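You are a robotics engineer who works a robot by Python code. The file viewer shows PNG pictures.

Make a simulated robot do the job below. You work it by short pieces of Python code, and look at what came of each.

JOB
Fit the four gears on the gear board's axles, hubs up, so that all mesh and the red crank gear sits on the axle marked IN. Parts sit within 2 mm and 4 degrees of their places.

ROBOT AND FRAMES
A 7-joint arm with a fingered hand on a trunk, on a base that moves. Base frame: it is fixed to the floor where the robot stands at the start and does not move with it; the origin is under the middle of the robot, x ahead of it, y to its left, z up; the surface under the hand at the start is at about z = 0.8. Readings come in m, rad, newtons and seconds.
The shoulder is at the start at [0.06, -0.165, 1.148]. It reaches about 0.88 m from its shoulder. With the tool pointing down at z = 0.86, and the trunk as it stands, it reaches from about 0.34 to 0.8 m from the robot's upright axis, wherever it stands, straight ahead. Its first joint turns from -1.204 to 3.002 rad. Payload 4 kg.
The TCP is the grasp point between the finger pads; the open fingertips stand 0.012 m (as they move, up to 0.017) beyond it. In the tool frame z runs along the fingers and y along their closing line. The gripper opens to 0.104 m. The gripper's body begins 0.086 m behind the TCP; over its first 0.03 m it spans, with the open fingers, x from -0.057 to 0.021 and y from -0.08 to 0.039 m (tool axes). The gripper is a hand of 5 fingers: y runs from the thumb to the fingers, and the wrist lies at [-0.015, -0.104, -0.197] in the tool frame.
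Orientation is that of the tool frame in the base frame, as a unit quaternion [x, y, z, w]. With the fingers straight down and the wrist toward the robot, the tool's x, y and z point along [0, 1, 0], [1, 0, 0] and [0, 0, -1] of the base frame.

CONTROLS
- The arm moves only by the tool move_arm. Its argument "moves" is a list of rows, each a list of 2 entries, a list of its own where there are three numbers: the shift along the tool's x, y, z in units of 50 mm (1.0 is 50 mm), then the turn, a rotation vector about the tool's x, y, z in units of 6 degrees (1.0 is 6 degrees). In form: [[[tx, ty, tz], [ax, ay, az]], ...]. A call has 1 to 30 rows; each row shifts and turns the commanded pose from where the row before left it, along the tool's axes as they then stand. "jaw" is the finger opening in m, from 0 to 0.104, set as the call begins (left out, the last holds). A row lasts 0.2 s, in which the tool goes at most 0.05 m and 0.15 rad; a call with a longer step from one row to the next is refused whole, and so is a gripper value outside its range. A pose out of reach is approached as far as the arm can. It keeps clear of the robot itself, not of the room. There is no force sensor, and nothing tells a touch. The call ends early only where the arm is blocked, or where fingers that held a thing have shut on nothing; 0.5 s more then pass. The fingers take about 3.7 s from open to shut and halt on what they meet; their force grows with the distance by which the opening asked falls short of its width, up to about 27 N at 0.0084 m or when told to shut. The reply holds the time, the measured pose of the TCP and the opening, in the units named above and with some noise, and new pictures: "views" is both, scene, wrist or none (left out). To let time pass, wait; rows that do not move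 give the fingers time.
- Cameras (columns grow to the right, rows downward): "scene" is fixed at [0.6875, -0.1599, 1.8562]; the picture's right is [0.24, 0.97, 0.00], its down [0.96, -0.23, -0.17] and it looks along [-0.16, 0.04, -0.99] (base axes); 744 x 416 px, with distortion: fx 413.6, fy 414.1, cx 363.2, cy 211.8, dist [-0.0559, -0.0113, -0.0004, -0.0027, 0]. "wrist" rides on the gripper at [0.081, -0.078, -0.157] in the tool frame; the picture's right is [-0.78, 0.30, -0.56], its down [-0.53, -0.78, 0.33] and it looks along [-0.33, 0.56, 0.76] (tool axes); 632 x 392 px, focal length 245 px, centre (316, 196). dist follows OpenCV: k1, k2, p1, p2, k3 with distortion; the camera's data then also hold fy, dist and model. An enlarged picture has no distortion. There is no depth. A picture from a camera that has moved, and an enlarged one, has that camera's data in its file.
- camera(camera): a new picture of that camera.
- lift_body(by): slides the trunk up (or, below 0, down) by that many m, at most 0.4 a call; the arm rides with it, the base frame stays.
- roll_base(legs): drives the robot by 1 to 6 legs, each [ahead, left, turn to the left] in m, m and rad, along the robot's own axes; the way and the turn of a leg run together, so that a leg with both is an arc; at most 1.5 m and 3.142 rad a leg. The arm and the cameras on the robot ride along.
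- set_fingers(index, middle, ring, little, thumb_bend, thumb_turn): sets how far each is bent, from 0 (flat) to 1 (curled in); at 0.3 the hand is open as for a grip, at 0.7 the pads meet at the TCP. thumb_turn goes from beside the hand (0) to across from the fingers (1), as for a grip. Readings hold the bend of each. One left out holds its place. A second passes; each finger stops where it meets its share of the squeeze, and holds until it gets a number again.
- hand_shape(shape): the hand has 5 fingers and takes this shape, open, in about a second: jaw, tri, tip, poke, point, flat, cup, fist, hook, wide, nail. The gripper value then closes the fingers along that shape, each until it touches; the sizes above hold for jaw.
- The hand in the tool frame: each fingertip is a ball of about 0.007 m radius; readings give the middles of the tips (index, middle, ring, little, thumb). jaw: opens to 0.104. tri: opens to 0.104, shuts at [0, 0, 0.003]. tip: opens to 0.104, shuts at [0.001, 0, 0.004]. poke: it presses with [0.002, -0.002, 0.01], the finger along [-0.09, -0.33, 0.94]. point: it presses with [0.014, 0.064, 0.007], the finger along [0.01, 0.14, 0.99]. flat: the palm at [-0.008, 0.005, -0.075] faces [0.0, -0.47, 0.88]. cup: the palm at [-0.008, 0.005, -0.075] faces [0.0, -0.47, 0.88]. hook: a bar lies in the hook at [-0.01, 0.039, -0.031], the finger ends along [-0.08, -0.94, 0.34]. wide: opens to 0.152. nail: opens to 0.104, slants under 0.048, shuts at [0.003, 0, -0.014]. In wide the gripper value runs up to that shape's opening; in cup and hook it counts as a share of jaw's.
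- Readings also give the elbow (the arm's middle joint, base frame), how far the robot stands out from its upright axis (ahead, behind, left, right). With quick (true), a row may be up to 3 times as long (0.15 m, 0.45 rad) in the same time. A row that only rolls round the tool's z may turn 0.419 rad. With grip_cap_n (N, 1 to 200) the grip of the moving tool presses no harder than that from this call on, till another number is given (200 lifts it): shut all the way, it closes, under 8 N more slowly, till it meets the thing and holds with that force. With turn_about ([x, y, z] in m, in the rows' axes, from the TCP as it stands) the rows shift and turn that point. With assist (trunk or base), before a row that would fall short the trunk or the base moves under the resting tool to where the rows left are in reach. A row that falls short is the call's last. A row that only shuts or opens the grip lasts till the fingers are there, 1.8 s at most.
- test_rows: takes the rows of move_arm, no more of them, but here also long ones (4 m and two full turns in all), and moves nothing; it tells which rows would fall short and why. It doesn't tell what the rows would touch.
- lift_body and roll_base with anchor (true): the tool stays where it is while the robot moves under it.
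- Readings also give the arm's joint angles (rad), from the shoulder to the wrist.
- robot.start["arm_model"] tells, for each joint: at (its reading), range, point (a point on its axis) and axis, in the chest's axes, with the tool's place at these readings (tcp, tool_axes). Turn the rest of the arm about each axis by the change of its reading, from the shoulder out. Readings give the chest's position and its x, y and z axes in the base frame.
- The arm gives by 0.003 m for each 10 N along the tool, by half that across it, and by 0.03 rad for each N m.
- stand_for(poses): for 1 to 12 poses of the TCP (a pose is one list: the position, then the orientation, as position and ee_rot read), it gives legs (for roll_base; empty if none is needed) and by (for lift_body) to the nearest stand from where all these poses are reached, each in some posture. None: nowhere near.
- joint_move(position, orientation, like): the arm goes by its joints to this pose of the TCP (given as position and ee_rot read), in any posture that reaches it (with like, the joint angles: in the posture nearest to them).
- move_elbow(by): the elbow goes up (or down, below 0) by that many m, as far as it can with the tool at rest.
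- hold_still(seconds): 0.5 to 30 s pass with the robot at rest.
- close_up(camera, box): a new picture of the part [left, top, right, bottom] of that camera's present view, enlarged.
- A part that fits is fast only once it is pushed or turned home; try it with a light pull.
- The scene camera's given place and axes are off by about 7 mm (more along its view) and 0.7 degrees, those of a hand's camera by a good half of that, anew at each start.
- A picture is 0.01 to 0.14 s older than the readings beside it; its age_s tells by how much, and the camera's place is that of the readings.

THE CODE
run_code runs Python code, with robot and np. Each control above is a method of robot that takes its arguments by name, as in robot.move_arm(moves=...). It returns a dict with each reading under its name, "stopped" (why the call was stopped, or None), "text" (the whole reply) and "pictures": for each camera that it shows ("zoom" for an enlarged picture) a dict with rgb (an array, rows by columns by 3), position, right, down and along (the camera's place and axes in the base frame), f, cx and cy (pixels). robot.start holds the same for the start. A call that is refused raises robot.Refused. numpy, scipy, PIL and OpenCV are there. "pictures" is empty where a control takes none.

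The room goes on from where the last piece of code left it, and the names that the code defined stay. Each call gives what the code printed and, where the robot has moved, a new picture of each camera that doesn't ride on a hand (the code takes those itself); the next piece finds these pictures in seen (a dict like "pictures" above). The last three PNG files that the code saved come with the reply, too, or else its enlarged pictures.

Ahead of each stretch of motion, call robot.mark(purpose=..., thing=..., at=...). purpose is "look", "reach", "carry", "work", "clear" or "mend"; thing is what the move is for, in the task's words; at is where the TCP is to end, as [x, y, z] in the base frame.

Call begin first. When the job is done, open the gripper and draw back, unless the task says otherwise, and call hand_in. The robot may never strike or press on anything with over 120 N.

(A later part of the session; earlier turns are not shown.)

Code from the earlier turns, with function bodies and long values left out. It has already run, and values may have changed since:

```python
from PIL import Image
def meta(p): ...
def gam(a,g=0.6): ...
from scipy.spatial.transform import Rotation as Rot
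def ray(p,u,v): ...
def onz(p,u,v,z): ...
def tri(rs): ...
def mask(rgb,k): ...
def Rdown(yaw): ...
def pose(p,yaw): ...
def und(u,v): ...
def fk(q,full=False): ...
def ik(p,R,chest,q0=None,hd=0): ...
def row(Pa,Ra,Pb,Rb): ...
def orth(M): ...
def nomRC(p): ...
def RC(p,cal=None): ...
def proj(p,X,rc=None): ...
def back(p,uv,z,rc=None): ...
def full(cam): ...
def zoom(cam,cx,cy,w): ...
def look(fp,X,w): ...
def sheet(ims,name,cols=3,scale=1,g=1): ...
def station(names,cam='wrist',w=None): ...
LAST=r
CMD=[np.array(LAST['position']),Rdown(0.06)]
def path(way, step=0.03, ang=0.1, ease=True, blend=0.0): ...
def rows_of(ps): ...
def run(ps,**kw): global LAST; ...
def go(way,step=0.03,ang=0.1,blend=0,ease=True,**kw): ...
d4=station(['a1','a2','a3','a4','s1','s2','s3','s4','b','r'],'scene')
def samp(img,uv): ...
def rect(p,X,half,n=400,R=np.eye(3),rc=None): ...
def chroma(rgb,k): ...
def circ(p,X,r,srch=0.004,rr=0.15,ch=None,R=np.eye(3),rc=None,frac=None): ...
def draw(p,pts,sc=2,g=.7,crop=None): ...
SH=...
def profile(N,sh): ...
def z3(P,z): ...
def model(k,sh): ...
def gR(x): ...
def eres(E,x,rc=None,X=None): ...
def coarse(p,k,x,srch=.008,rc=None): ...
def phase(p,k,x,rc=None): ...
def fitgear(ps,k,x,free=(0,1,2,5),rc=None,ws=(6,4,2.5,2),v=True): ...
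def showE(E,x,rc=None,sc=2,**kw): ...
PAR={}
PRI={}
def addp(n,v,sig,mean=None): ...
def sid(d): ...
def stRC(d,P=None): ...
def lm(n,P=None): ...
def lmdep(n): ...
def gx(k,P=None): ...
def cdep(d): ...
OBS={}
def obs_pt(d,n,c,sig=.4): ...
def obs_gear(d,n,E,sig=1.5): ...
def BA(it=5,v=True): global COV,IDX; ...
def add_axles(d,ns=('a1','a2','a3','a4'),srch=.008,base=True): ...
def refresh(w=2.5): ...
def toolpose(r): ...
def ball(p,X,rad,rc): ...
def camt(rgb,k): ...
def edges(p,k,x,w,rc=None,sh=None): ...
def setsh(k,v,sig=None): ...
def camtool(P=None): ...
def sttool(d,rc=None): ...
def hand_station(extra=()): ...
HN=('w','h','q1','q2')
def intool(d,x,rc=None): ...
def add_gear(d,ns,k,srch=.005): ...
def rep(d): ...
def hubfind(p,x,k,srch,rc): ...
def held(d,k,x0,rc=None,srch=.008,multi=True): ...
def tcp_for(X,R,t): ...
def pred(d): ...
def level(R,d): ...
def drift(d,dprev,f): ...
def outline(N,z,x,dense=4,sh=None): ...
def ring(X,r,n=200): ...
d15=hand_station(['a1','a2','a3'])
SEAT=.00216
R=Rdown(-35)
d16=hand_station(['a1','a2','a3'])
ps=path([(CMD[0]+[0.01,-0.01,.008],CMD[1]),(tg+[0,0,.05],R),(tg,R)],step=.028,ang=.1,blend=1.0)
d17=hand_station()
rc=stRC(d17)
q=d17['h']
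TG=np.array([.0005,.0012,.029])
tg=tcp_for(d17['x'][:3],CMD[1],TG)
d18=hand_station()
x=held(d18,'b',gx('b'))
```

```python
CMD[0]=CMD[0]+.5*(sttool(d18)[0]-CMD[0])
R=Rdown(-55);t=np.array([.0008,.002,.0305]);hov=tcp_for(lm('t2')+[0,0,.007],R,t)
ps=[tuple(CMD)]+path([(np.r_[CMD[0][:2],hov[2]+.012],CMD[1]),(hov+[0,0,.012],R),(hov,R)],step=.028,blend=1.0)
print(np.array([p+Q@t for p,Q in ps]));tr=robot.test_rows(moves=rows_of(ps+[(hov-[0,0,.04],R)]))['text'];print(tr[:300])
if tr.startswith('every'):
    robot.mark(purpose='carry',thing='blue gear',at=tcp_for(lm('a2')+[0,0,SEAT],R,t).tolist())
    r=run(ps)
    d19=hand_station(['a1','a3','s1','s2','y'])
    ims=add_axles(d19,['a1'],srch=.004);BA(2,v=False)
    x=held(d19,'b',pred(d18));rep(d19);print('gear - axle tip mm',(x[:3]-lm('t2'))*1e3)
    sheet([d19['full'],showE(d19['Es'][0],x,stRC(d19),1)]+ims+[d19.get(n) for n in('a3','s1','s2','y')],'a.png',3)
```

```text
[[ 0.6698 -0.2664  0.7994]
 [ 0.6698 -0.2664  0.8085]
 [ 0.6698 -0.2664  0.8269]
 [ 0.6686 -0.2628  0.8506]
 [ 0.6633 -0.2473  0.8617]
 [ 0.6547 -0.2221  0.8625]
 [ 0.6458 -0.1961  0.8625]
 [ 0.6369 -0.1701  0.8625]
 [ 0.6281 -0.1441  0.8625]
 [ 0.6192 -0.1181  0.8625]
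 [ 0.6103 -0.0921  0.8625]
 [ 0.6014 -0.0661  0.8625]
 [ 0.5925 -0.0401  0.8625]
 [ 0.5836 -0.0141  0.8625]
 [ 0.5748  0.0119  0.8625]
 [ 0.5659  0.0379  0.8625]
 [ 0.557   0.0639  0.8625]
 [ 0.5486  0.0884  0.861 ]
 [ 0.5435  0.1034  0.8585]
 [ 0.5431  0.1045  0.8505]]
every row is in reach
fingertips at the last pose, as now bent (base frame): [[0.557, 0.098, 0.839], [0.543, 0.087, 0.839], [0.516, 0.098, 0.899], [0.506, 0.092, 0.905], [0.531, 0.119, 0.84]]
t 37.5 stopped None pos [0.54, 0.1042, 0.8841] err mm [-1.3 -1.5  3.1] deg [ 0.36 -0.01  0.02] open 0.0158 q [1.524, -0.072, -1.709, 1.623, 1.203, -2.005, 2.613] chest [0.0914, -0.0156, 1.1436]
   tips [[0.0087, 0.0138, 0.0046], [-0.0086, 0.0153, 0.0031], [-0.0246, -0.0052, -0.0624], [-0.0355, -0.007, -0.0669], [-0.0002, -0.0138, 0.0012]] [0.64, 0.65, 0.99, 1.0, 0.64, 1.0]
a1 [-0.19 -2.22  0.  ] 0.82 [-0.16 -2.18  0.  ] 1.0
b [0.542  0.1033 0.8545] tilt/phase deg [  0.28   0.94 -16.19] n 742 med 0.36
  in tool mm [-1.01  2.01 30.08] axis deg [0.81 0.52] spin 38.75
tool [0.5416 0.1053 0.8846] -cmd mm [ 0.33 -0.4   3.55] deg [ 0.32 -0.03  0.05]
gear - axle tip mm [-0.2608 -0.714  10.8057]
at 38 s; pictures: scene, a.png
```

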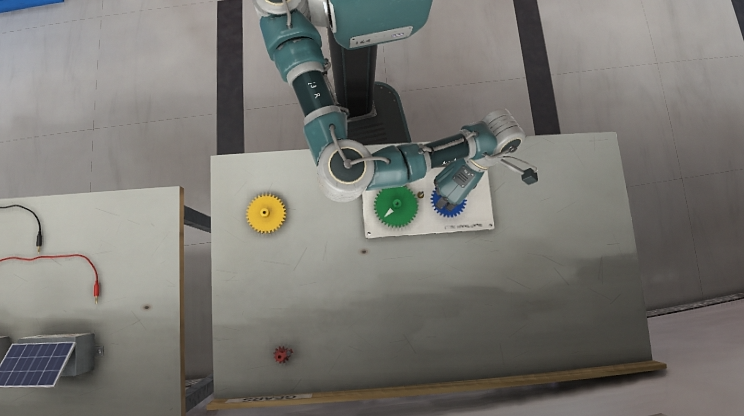

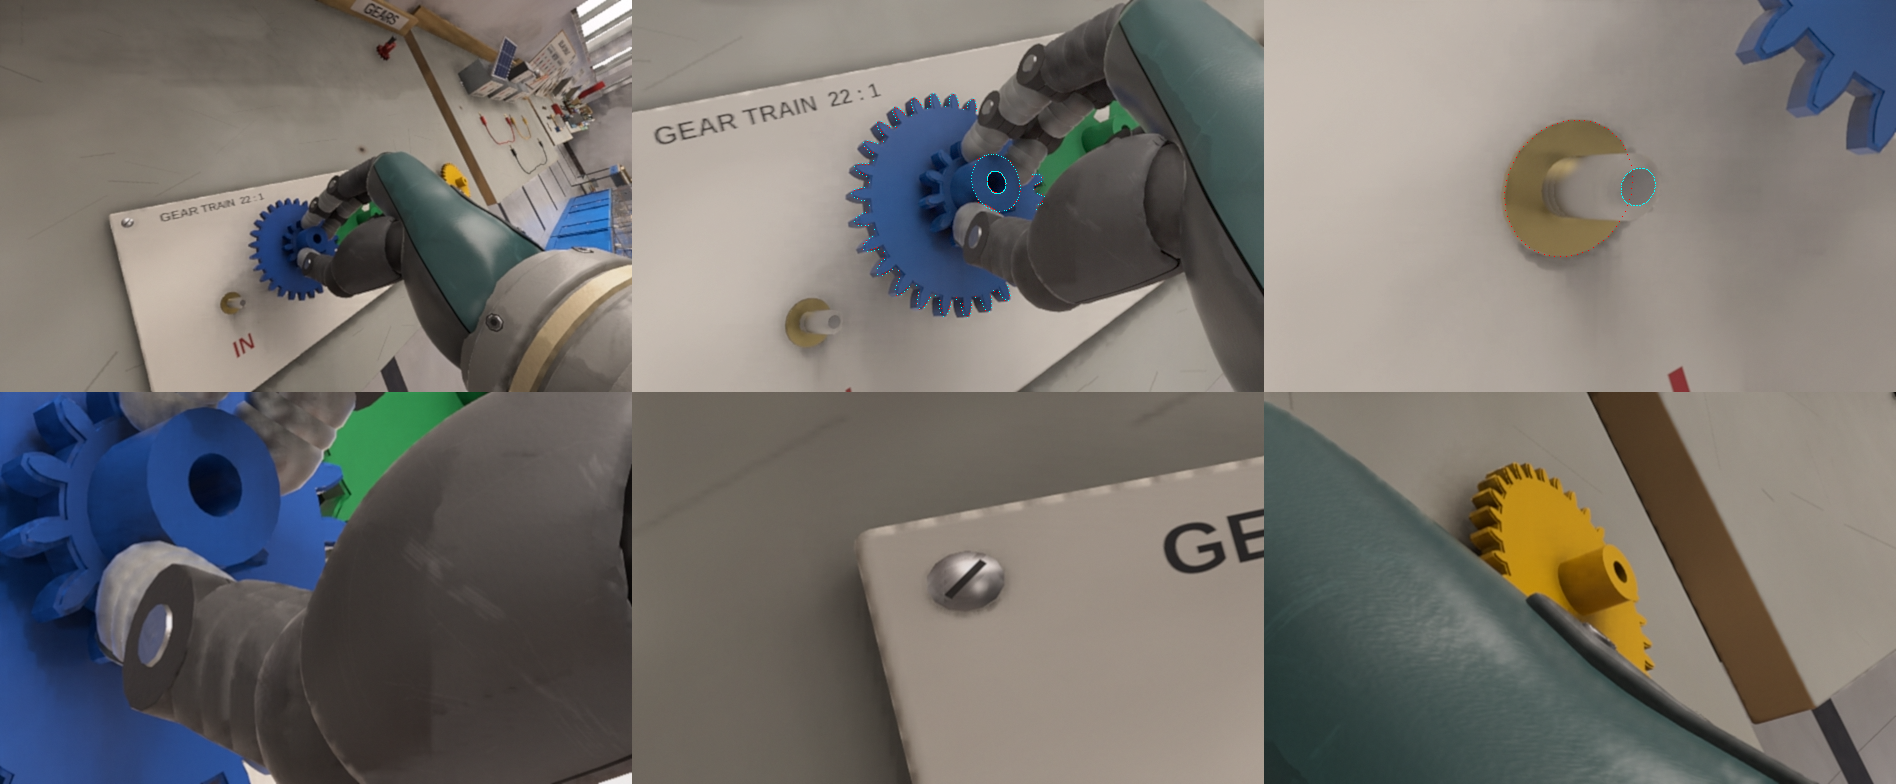

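```python
def add_screw(d,n):
    if n in d:
        c=circ(d[n],lm(n),.004,.004,rr=.04,rc=stRC(d));print(n,((c['X']-lm(n))*1e3).round(2),round(c['q'],2))
        if c['q']>.5: obs_pt(d,n,c,1.5)
def rot_obs(d,r):
    Q=Rot.from_quat(r['ee_rot']).as_matrix()
    OBS[(sid(d),'rot')]=(cdep(d),lambda P:Rot.from_matrix(stRC(d,P)[0]@camtool(P)[0].T@Q.T).as_rotvec()/.002)
add_screw(d19,'s2');rot_obs(d19,LAST);BA(2,v=['wrist',sid(d19)])
x=held(d19,'b',d19['x'],multi=False);rep(d19);print('gear - axle tip mm',(x[:3]-lm('t2'))*1e3)
sf=full('scene');z=look(sf,x[:3],110);xs,Es=fitgear([z],'b',x,free=(0,1,5),ws=(5,3,2));print('scene: gear - tip',(xs[:3]-lm('t2'))*1e3)
CMD[0][:2]=sttool(d19)[0][:2];CMD[0][2]+=.001
R=level(sttool(d19)[1],d19)@sttool(d19)[1].T@CMD[1]
go([(tcp_for(lm('t2')+[0,0,.003],R,d19['t']),R)],step=.003,ease=False)
d20=hand_station(['a1','s2']);add_axles(d20,['a1'],srch=.004);add_screw(d20,'s2');rot_obs(d20,LAST);BA(2,v=False)
x=held(d20,'b',pred(d19),multi=False);rep(d20);print('gear - axle tip mm',(x[:3]-lm('t2'))*1e3)
sheet([showE(Es[0],xs,RC(z),1),showE(d20['Es'][0],x,stRC(d20),1)],'a.png',2)
```

```text
s2 [0.16 0.16 0.  ] 0.85
wrist [ 0.38 -0.76 -4.69  2.65 -1.4   5.04] +- [0.74 0.68 1.19 1.17 0.97 1.55]
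st19 [-0.01  0.7  -0.41  1.56 -0.15 -0.57] +- [0.59 0.55 0.46 1.28 1.29 1.31]
b [0.542  0.1032 0.8542] tilt/phase deg [  0.3    0.95 -16.21] n 742 med 0.36
  in tool mm [-1.    2.08 30.1 ] axis deg [0.82 0.52] spin 38.75
tool [0.5416 0.1053 0.8843] -cmd mm [ 0.28 -0.41  3.3 ] deg [ 0.34 -0.02  0.04]
gear - axle tip mm [-0.3299 -0.797  10.5178]
b [0.542  0.103  0.8542] tilt/phase deg [  0.3    0.95 -16.2 ] n 184 med 0.23
scene: gear - tip [-0.245  -0.9709 10.5178]
t 38.4 stopped None pos [0.5394, 0.108, 0.8791] err mm [-2.   1.6  2.3] deg [0.43 0.15 0.03] open 0.0156 q [1.517, -0.084, -1.723, 1.616, 1.187, -2.002, 2.623] chest [0.0914, -0.0154, 1.1436]
   tips [[0.0087, 0.0138, 0.0046], [-0.008, 0.0153, 0.0041], [-0.0249, -0.0051, -0.0613], [-0.0355, -0.007, -0.0669], [-0.0001, -0.0154, 0.0039]] [0.65, 0.64, 0.99, 1.0, 0.64, 1.0]
a1 [-0.84 -0.91  0.  ] 0.81 [-0.78 -0.88  0.  ] 1.0
s2 [-0.57 -0.9   0.  ] 0.89
b [0.5426 0.1074 0.8483] tilt/phase deg [  1.79  -1.72 -14.38] n 752 med 0.39
  in tool mm [ 0.26  0.89 30.26] axis deg [-1.71  0.89] spin 40.58
tool [0.5414 0.108  0.8786] -cmd mm [0.   1.55 1.81] deg [0.37 0.11 0.02]
gear - axle tip mm [0.6201 3.3617 4.5017]
at 38 s; pictures: scene, a.png
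```

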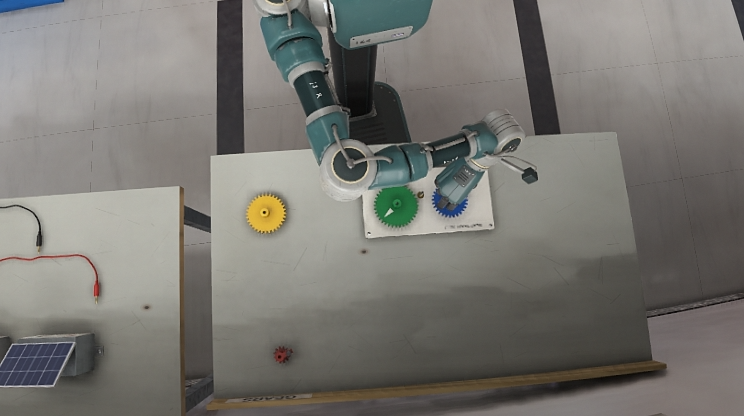

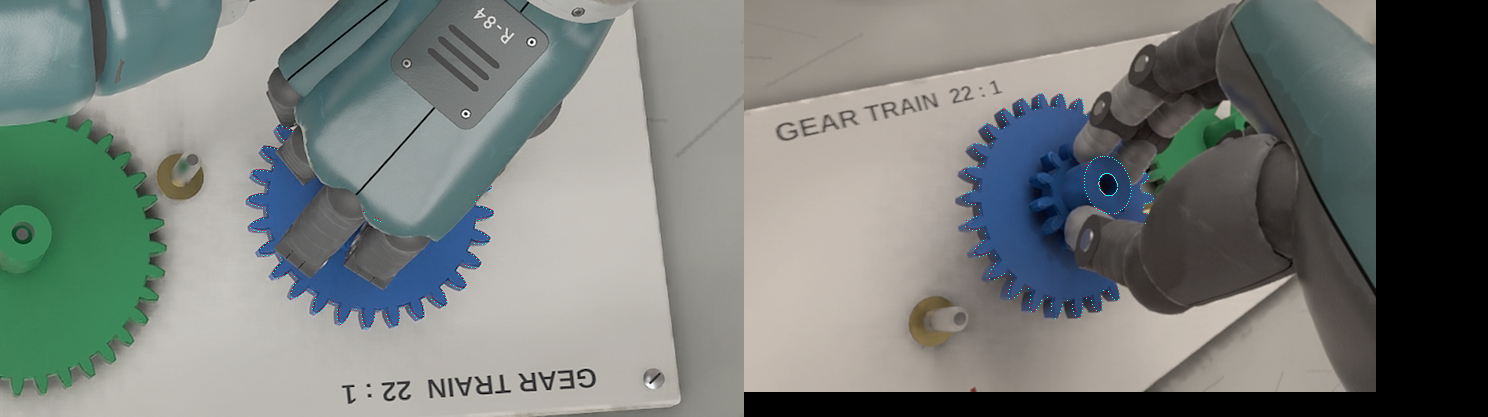

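```python
def meas(k,prev,ax,axl,scr=(),multi=False,x0=None,ref='t'):
    d=hand_station(list(axl)+list(scr));add_axles(d,axl,srch=.004,base=len(axl)<2)
    for n in scr: add_screw(d,n)
    rot_obs(d,LAST);BA(2,v=False)
    x=held(d,k,pred(prev) if x0 is None else x0,multi=multi);rep(d);print('gear - tip mm',((x[:3]-lm('t'+ax))*1e3).round(2),' above seat',round((x[2]-lm('a'+ax)[2]-SEAT)*1e3,2))
    return d
d21=meas('b',d20,'2',['a1'],['s2'])
sheet([d19['h'],d20['h'],d21['h']],'a.png',3,g=.7)
```

```text
a1 [-0.57 -0.7   0.  ] 0.79 [-0.5  -0.65  0.  ] 1.0
s2 [-0.34 -0.65  0.  ] 0.85
b [0.5424 0.1075 0.8484] tilt/phase deg [  1.79  -1.73 -14.38] n 752 med 0.23
  in tool mm [ 0.32  0.77 30.21] axis deg [-1.72  0.89] spin 40.6
tool [0.5413 0.1079 0.8786] -cmd mm [-0.11  1.45  1.85] deg [0.37 0.12 0.01]
gear - tip mm [0.63 3.37 4.54]  above seat 32.7
at 38 s; pictures: a.png
```

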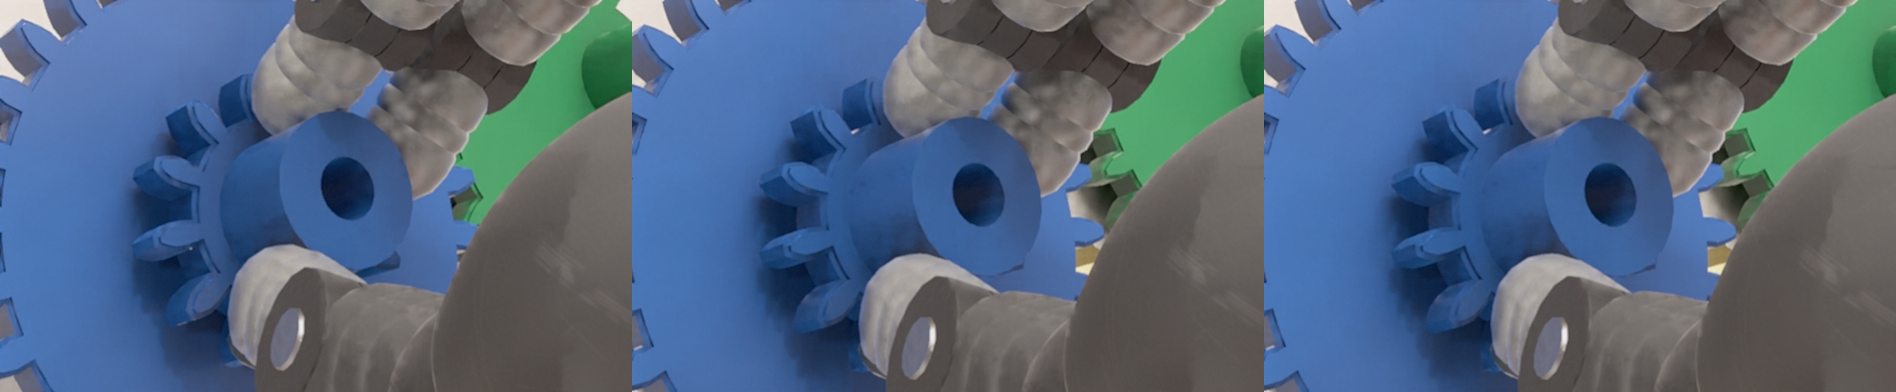

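```python
held(d19,'b',d19['x'],multi=False)
dd=drift(d21,d19,-.35)
CMD[0]=CMD[0]+(sttool(d21)[0]-CMD[0])*[.7,.7,.5]
R=level(CMD[1],dd);top=tcp_for(lm('t2'),R,dd['t'])
run([(top+[0,0,z*1e-3],R) for z in(3.5,3,2,.5,-1.5,-3.5)])
d22=meas('b',dd,'2',['a1'],['s2'],multi=True)
sheet([showE(E,d22['x'],stRC(d22),1.4) for E in d22['Es'][:2]],'a.png',2)
```

```text
b [0.5415 0.1033 0.8546] tilt/phase deg [  0.28   0.95 -16.19] n 742 med 0.37
  in tool mm [-0.81  1.68 29.92] axis deg [0.81 0.51] spin 38.77
t 40.1 stopped None pos [0.5392, 0.1056, 0.87] err mm [-2.2 -0.  -0.5] deg [0.12 0.16 0.01] open 0.0147 q [1.503, -0.089, -1.731, 1.595, 1.189, -2.004, 2.606] chest [0.0914, -0.0155, 1.1436]
   tips [[0.0087, 0.0138, 0.0046], [-0.0093, 0.0149, 0.0041], [-0.0252, -0.0058, -0.0599], [-0.036, -0.007, -0.0654], [-0.0001, -0.0142, 0.0034]] [0.65, 0.65, 0.98, 0.99, 0.64, 1.0]
a1 [ 0.34 -0.71  0.  ] 0.79 [ 0.42 -0.6   0.  ] 1.0
s2 [-0.32 -0.35  0.  ] 0.56
b [0.5414 0.1042 0.8411] tilt/phase deg [  0.43  -0.48 -15.41] n 736 med 0.22
  in tool mm [-0.02  1.37 30.39] axis deg [-1.43  0.68] spin 39.63
tool [0.5408 0.1058 0.8714] -cmd mm [-0.6   0.2   0.93] deg [ 0.14  0.05 -0.06]
gear - tip mm [-0.31  0.16 -2.89]  above seat 25.25
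at 40 s; pictures: scene, a.png
```

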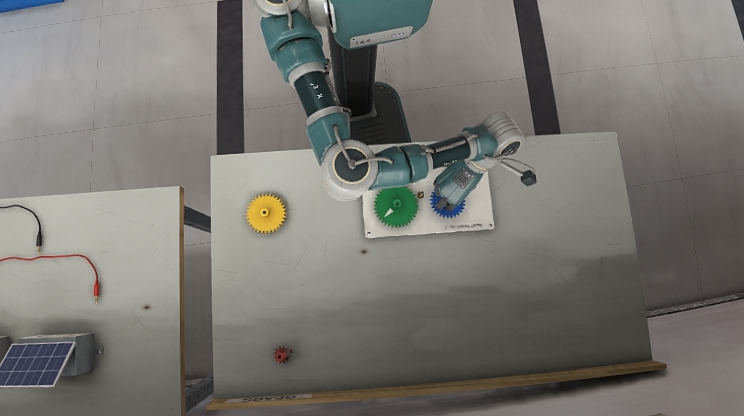

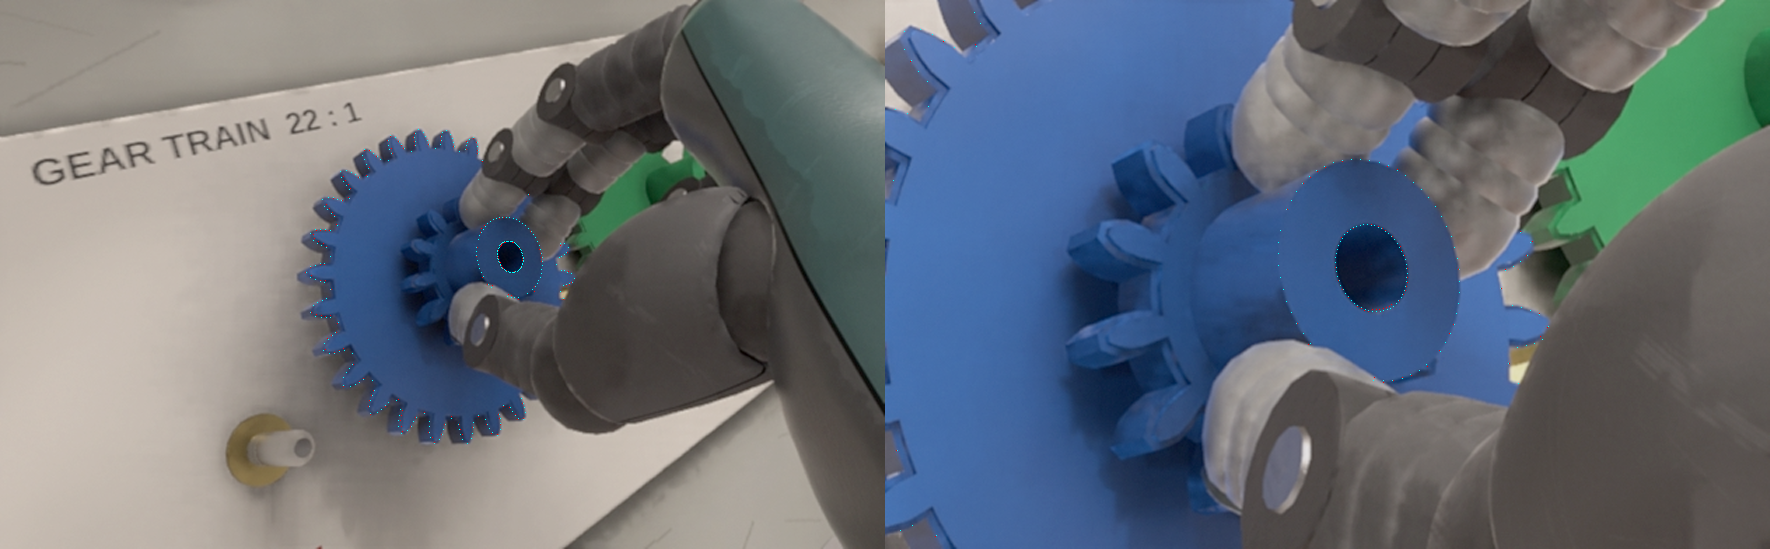

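```python
go([(CMD[0]+[.0002,0,-.0253],CMD[1])],step=.006)
d23=meas('b',d22,'2',['a1'],['s2'])
ys=[look(d23['full'],lm('y')+[0,.015,.003],50) for i in range(6)]
Y=dict(ys[0]);Y['rgb']=np.mean([q['rgb'] for q in ys],0)
d23['y']=look(d23['full'],lm('y')+[0,0,.012],105);d23['r']=look(d23['full'],lm('r')+[0,0,.02],80)
sheet([showE(d23['Es'][0],d23['x'],stRC(d23),1),gam(d23['y']['rgb']),gam(d23['r']['rgb'])],'a.png',3)
sheet([gam(Y['rgb'],.45)],'b.png',1,2.5)
```

```text
t 42.0 stopped None pos [0.5401, 0.1036, 0.8459] err mm [-1.5 -2.   0.7] deg [0.12 0.16 0.01] open 0.0142 q [1.422, -0.087, -1.735, 1.571, 1.101, -2.0, 2.59] chest [0.0929, -0.015, 1.1467]
   tips [[0.0087, 0.0132, 0.0054], [-0.0093, 0.0149, 0.0041], [-0.0252, -0.0058, -0.0599], [-0.0353, -0.0085, -0.0653], [0.0004, -0.0148, 0.0031]] [0.64, 0.64, 0.98, 0.99, 0.64, 1.0]
a1 [0.2  0.23 0.  ] 0.82 [0.29 0.31 0.  ] 1.0
s2 [-0.33  0.52  0.  ] 0.61
b [0.5419 0.1041 0.8162] tilt/phase deg [  0.01  -0.15 -12.74] n 755 med 0.38
  in tool mm [-0.6   0.8  30.38] axis deg [-0.91  0.59] spin 42.31
tool [0.5421 0.1056 0.8466] -cmd mm [0.52 0.03 1.39] deg [ 0.09  0.   -0.06]
gear - tip mm [  0.21   0.09 -27.71]  above seat 0.4
at 42 s; pictures: scene, a.png, b.png
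```

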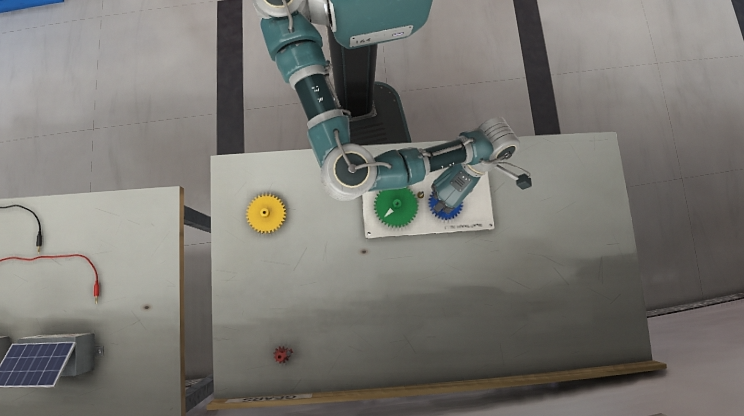

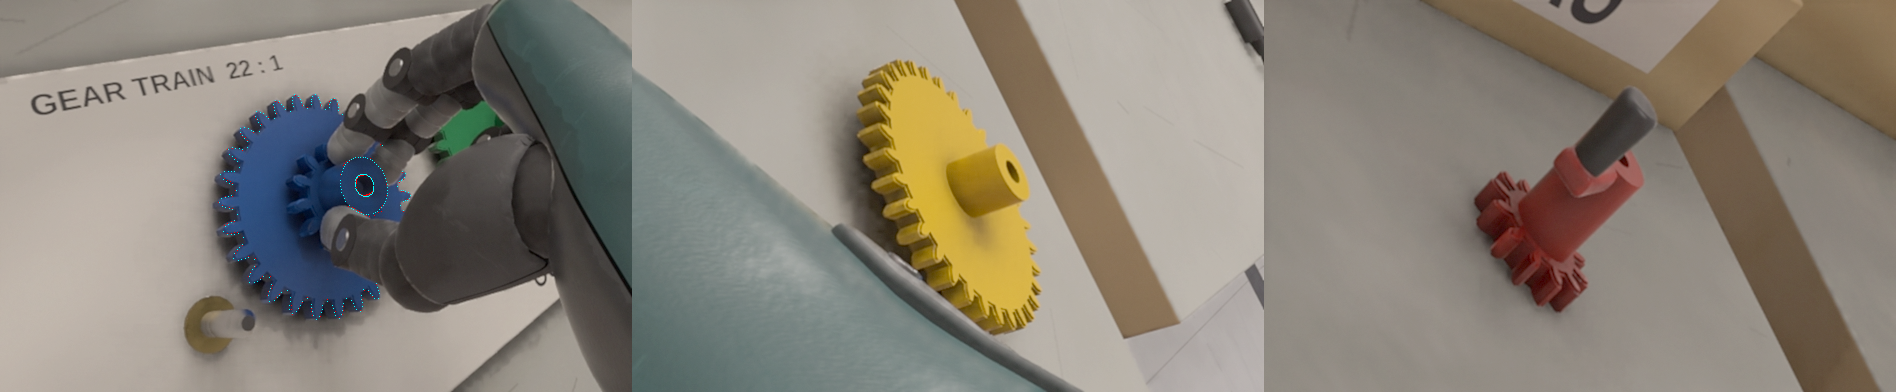

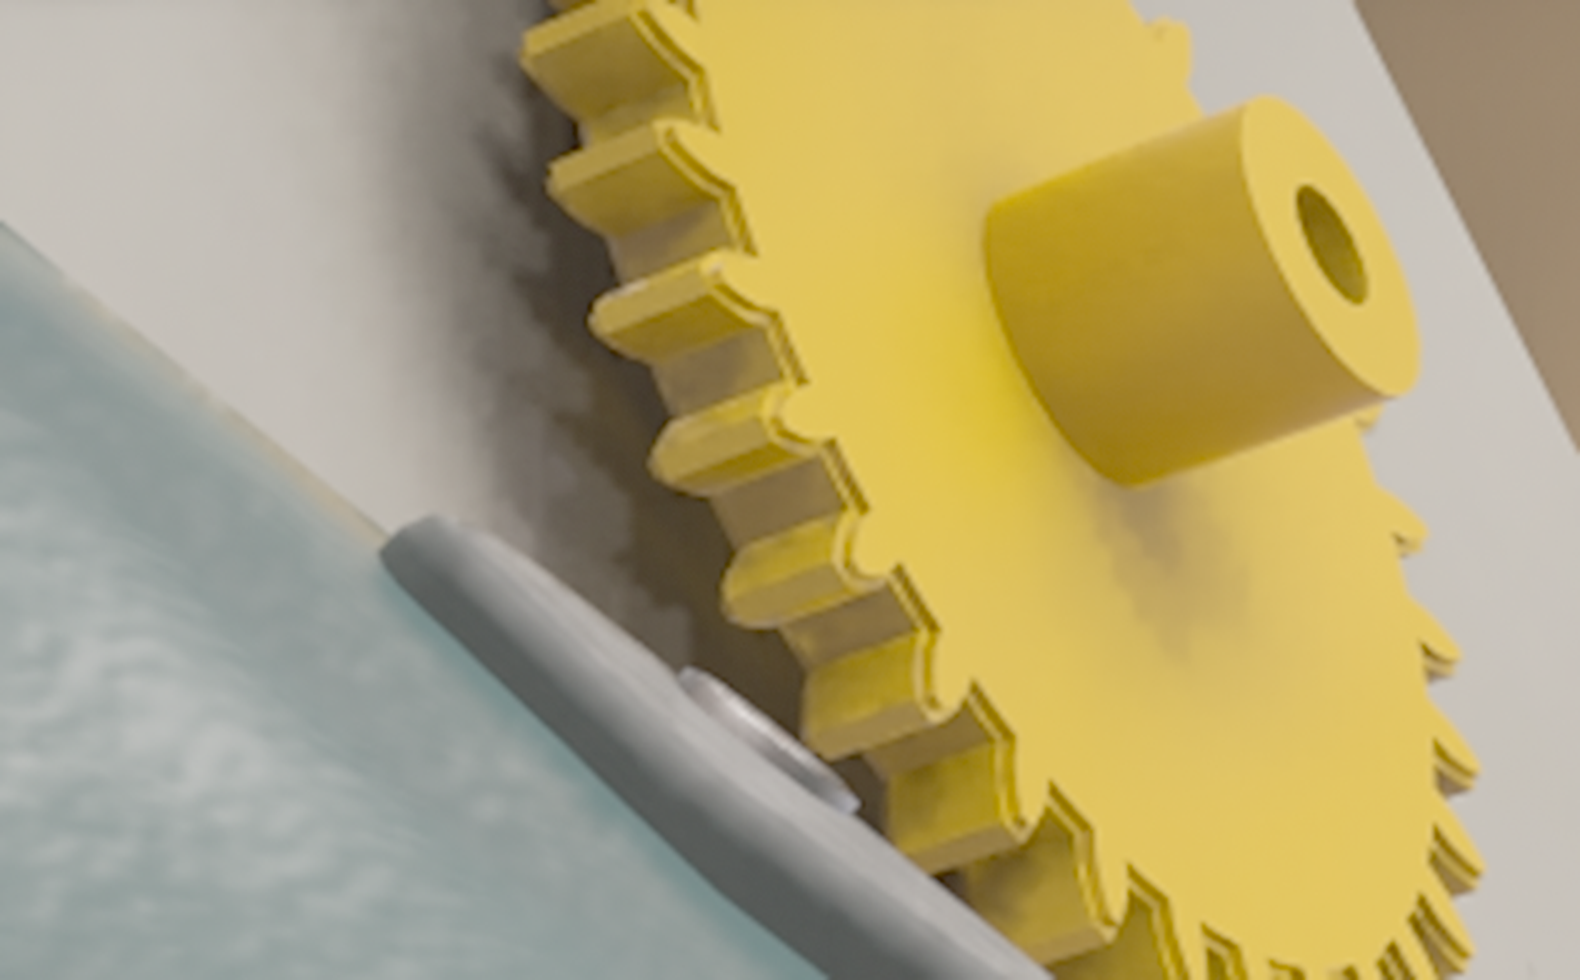

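```python
rc=stRC(d23)
xy=gx('y');xy[:3]=hubfind(d23['y'],xy,'y',.008,rc)-[0,0,SH['Hy']];print(xy[:3]-lm('y'))
xy,Es=fitgear([d23['y']],'y',xy,free=(0,1),rc=rc,ws=(3,2))
xr=gx('r');xr,Er=fitgear([d23['r']],'r',xr,free=(0,1),rc=rc,ws=(6,3,2));print(xr[:3]-lm('r'))
im=draw(Y,[proj(Y,ring(xy[:3]+[0,0,-.0006],.0177,600),rc),proj(Y,outline(32,.0157,xy),rc),proj(Y,outline(32,.0095,xy),rc),proj(Y,ring(xy[:3]+[0,0,SH['Hy']],.0105),rc),proj(Y,ring(xy[:3]+[0,0,.0165],.0105),rc)],sc=2.5,g=.45)
Image.fromarray(im).save('a.png')
z=d4['r'];q=d23['r']
def rr(p,uv,rc): X=back(p,uv,0.,rc);d=X-rc[1];return rc[1],d/np.linalg.norm(d)
kn=circ(z,back(z,[(1633-1041)/1.4,(851-584)/1.4],.855),.0055,.002);print(kn['X'],kn['r'])
K,e=tri([rr(z,kn['uv'],RC(z)),rr(q,[1636-1264,103],rc)]);print('knob top',K,e,K-lm('r'),np.degrees(np.arctan2(*(K-lm('r'))[[1,0]])))
```

```text
[-0.0017 -0.0038  0.    ]
y [ 0.4664 -0.3478  0.8015] tilt/phase deg [ 0.    0.   -0.32] n 286 med 0.59
r [ 0.8142 -0.3788  0.8015] tilt/phase deg [0.   0.   6.49] n 101 med 0.49
[ 0.001 -0.004  0.   ]
[ 0.8071 -0.3485  0.855 ] 0.006178354691015504
knob top [ 0.8079 -0.349   0.8519] [0.0004, 0.0004] [-0.0053  0.0259  0.0504] 101.60654668245705
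at 42 s; pictures: a.png
```

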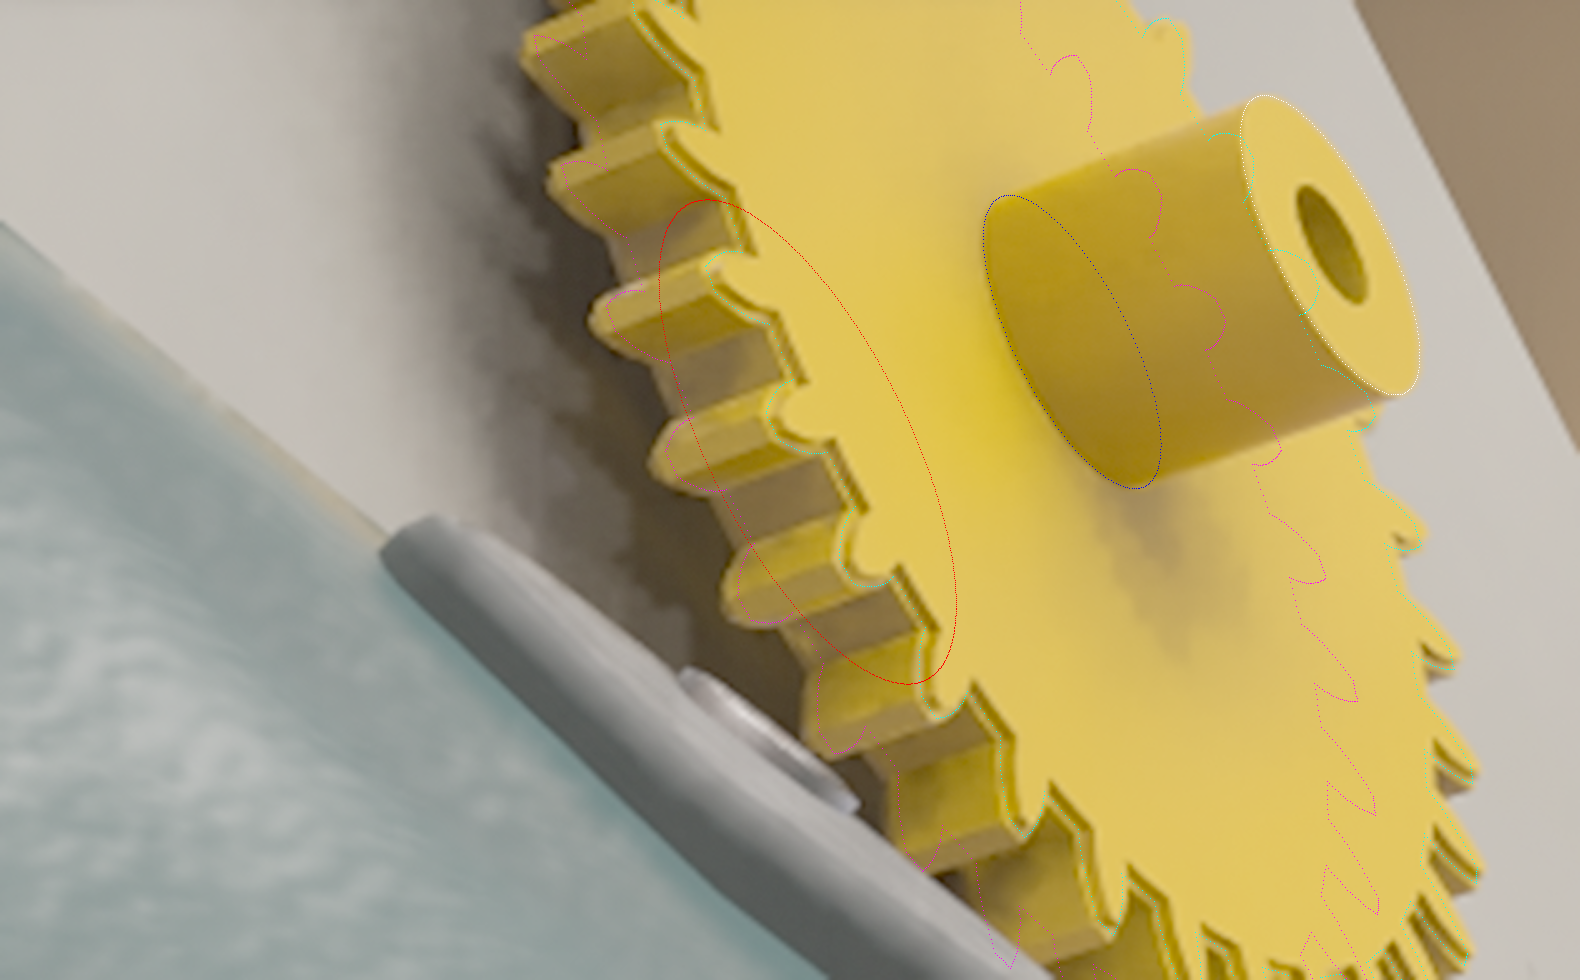

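```python
add_gear(d23,['y'],'y',.008) if False else None
R=Rdown(0);TG=np.array([.0002,.0015,.029]);tg=tcp_for(lm('y'),R,TG)
up=[(CMD[0]+[0,0,z*1e-3],CMD[1]) for z in(0,0,1,4,11,21,31)]
robot.mark(purpose='clear',thing='blue gear',at=up[-1][0].tolist())
run(up,jaw=.038)
CMD[0]+=[.0003,-.0003,.0005]
ps=path([(CMD[0]+[0,-0.012,.012],CMD[1]),(tg+[0,0,.055],R),(tg+[0,0,.004],R)],step=.028,ang=.1,blend=1.0)+[(tg,R)]
tr=robot.test_rows(moves=rows_of(ps))['text'];print(np.array([p for p,_ in ps]),tr[:200])
if tr.startswith('every'):
    robot.mark(purpose='reach',thing='yellow gear',at=tg.tolist())
    run(ps)
    d24=hand_station();rot_obs(d24,LAST);x=held(d24,'y',gx('y'));rep(d24)
    sf=full('scene');zb2=look(sf,lm('a2'),110);zg2=look(sf,lm('a4'),110)
    sheet([showE(E,x,stRC(d24),1) for E in d24['Es'][:2]]+[gam(zb2['rgb']),gam(zg2['rgb'])],'a.png',2,1.2)
```

```text
t 44.8 stopped None pos [0.5394, 0.1057, 0.8746] err mm [-2.2  0.1 -1.6] deg [0.12 0.16 0.01] open 0.0381 q [1.497, -0.087, -1.723, 1.593, 1.18, -2.011, 2.599] chest [0.0928, -0.0149, 1.1472]
   tips [[0.0077, 0.0261, 0.0037], [-0.0097, 0.0257, 0.004], [-0.0254, -0.0069, -0.0556], [-0.0375, -0.0072, -0.0613], [0.0004, -0.0267, 0.0036]] [0.55, 0.55, 0.95, 0.97, 0.54, 1.0]
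[[ 0.5419  0.099   0.883 ]
 [ 0.5397  0.0826  0.8865]
 [ 0.5356  0.0569  0.8884]
 [ 0.531   0.0303  0.8882]
 [ 0.5265  0.0038  0.888 ]
 [ 0.5219 -0.0228  0.8878]
 [ 0.5173 -0.0494  0.8876]
 [ 0.5127 -0.0759  0.8875]
 [ 0.5081 -0.1025  0.8873]
 [ 0.5036 -0.1291  0.8871]
 [ 0.499  -0.1556  0.8869]
 [ 0.4944 -0.1822  0.8867]
 [ 0.4898 -0.2088  0.8865]
 [ 0.4853 -0.2353  0.8863]
 [ 0.4807 -0.2619  0.8861]
 [ 0.4761 -0.2885  0.8859]
 [ 0.4715 -0.315   0.8857]
 [ 0.468  -0.3357  0.8796]
 [ 0.4665 -0.3443  0.8613]
 [ 0.4664 -0.3445  0.8434]
 [ 0.4664 -0.3445  0.8345]
 [ 0.4664 -0.3445  0.8305]] every row is in reach
fingertips at the last pose, as now bent (base frame): [[0.491, -0.337, 0.825], [0.491, -0.354, 0.825], [0.458, -0.37, 0.885], [0.457, -0.382, 0.891], [0.438, -0.345, 0.826]]
t 49.5 stopped None pos [0.465, -0.3446, 0.8298] err mm [-1.4 -0.1 -0.7] deg [ 0.24 -0.08 -0.16] open 0.0383 q [1.766, 1.778, -2.201, 2.327, 0.726, -0.796, 0.878] chest [0.0894, -0.0184, 1.1461]
   tips [[0.0077, 0.0261, 0.0037], [-0.0097, 0.0257, 0.004], [-0.0254, -0.0069, -0.0556], [-0.0375, -0.0072, -0.0613], [0.0004, -0.0267, 0.0036]] [0.55, 0.56, 0.95, 0.97, 0.54, 1.0]
y [ 0.467  -0.3433  0.8025] tilt/phase deg [-0.06 -0.3  -0.32] n 729 med 0.36
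  in tool mm [-0.02  2.53 28.64] axis deg [ 0.31 -0.18] spin -0.29
tool [ 0.4644 -0.3434  0.8311] -cmd mm [-2.06  1.04  0.62] deg [ 0.25 -0.12 -0.03]
at 49 s; pictures: scene, a.png
```

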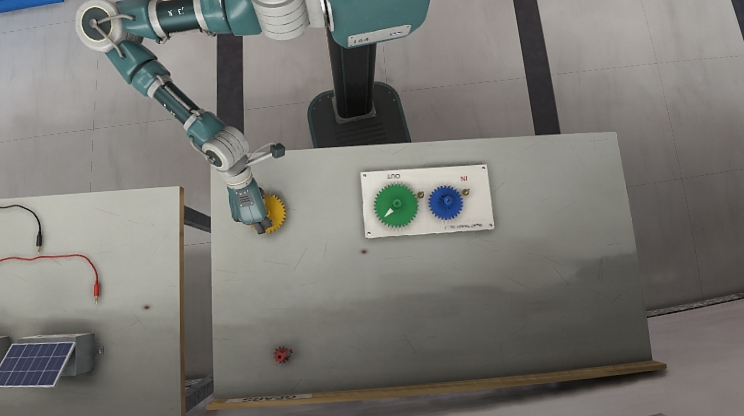

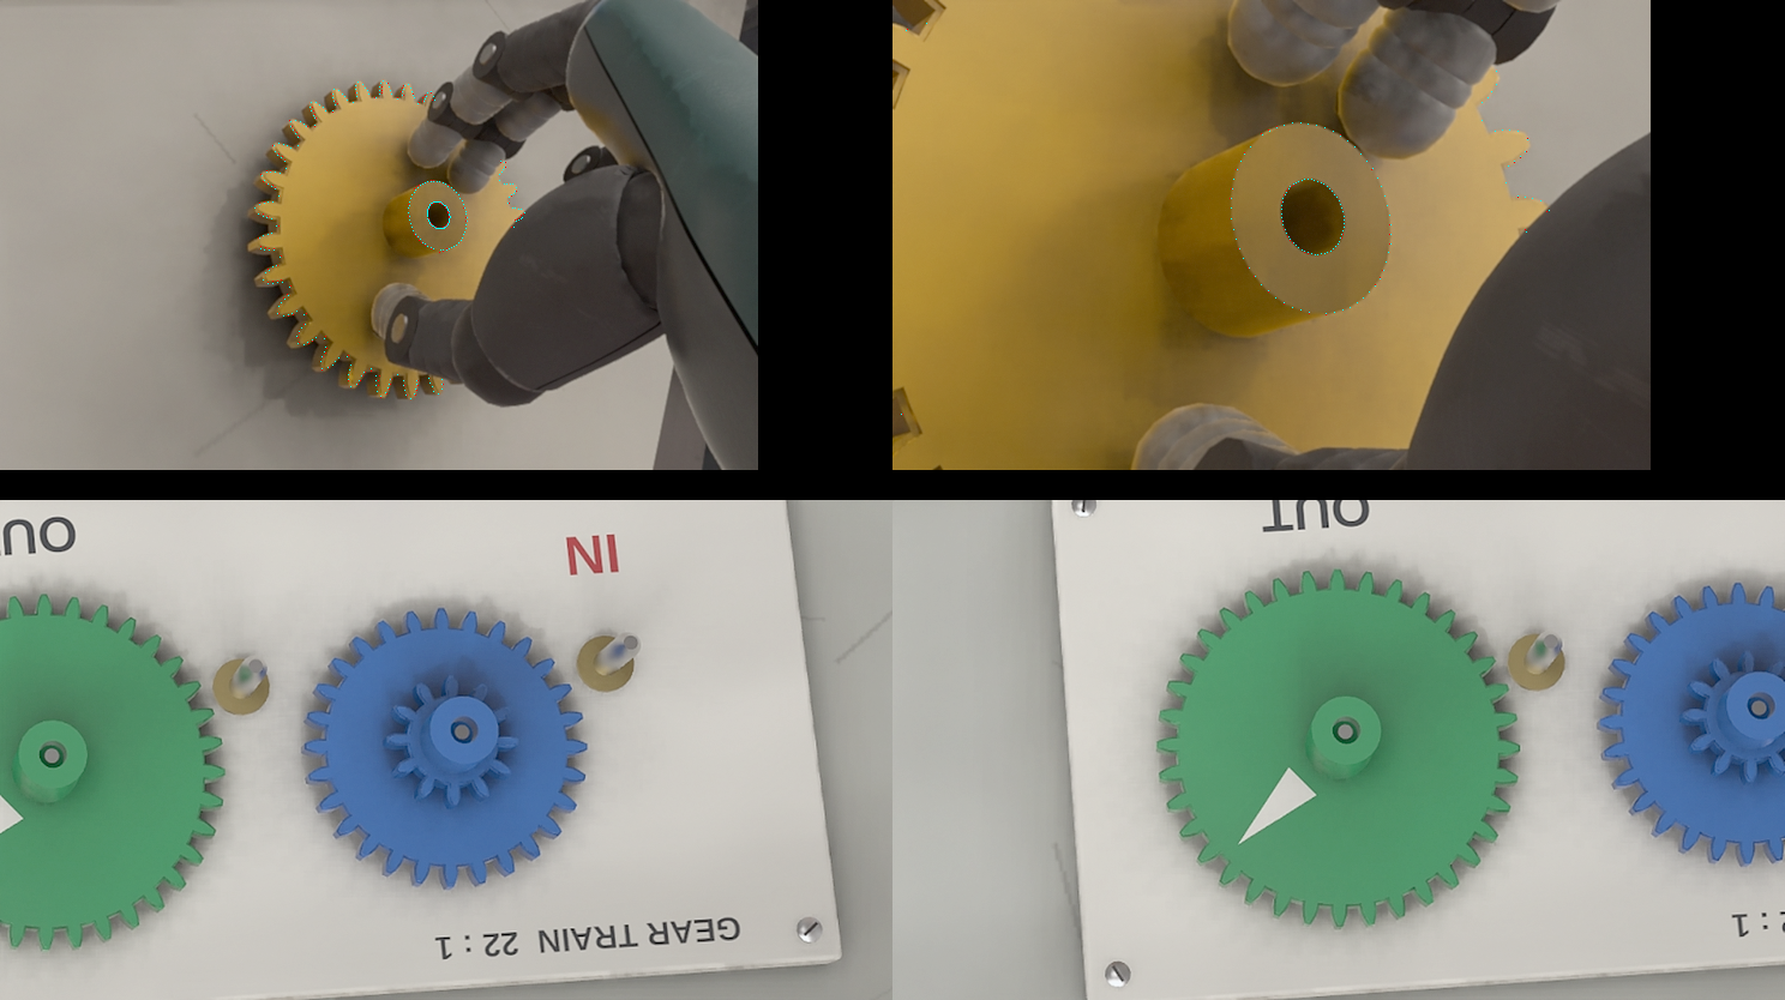

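```python
add_gear(d24,HN,'y');BA(3,v=['wrist','sh','y','r'])
def seat(a,ph): return np.r_[lm('a'+a)+[0,0,SEAT],0,0,ph]
xb,Eb=fitgear([zb2],'b',phase(zb2,'b',seat('2',d23['x'][5])),free=(0,1,5))
xgs,Eg=fitgear([zg2],'g',phase(zg2,'g',seat('4',d16['x'][5])),free=(0,1,5))
print((xb[:3]-lm('a2'))*1e3,(xgs[:3]-lm('a4'))*1e3)
def meshphase(a,Na,pa,b,Nb,near=0.):
    v=PAR['a'+b]-PAR['a'+a];th=np.arctan2(v[1],v[0]);pb=th+np.pi-(np.pi-Na*(th-pa))/Nb;pt=2*np.pi/Nb
    return near+(pb-near+pt/2)%pt-pt/2
py=meshphase('2',12,xb[5],'3',32);pp=meshphase('4',36,xgs[5],'3',10);print('yellow wheel',np.degrees(py),'pinion',np.degrees(pp))
z=look(sf,lm('a3'),100)
im=draw(z,[proj(z,outline(12,.016,xb)),proj(z,outline(32,.016,seat('3',py))),proj(z,outline(10,.006,seat('3',pp)))],sc=2)
r=run([tuple(CMD)],jaw=.014)
d25=hand_station();x=held(d25,'y',gx('y'),rc=stRC(d24),multi=False)
sheet([im],'a.png');sheet([showE(E,x,stRC(d24),1.2) for E in d25['Es'][:2]],'b.png',2)
```

```text
y [ 0.4668 -0.3433  0.8026] tilt/phase deg [ 0.    0.   -0.35] n 728 med 0.4
wrist [ 0.32 -0.51 -5.31  2.42 -1.19  6.26] +- [0.7  0.55 1.08 0.95 0.85 1.2 ]
sh [ 3.81  2.5   2.46  1.92  0.87  6.    0.3  10.49  4.12 32.39 32.48 32.98 32.7  10.54 18.  ] +- [0.06 0.06 0.05 0.02 0.05 0.   0.   0.02 0.01 0.06 0.07 0.56 0.44 0.56 3.  ]
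y [ 467.32 -343.85   -7.5 ] +- [0.71 0.65 1.54]
r [ 812.43 -375.12  111.47] +- [0.74 0.65 4.8 ]
b [0.542  0.1037 0.8161] tilt/phase deg [  0.     0.   -13.04] n 400 med 0.2
g [ 0.5211 -0.021   0.8161] tilt/phase deg [ 0.    0.   -3.48] n 474 med 0.19
[ 0.2296 -0.445   2.16  ] [ 0.4606 -0.3177  2.16  ]
yellow wheel 1.484241000682793 pinion -9.30756331388089
t 51.3 stopped None pos [0.4643, -0.3438, 0.8289] err mm [-2.1  0.7 -1.6] deg [ 0.24 -0.08 -0.16] open 0.0171 q [1.766, 1.777, -2.204, 2.328, 0.717, -0.796, 0.887] chest [0.0891, -0.0184, 1.1461]
   tips [[0.008, 0.0143, 0.0029], [-0.0088, 0.0128, 0.0024], [-0.0249, -0.0056, -0.0656], [-0.0372, -0.006, -0.0698], [0.0001, -0.0126, 0.0026]] [0.64, 0.66, 1.0, 1.0, 0.64, 1.0]
y [ 0.4673 -0.3442  0.8025] tilt/phase deg [-0.02  0.03  2.68] n 720 med 0.22
  in tool mm [-0.23  2.22 28.09] axis deg [0.23 0.16] spin 2.74
at 51 s; pictures: scene, a.png, b.png
```

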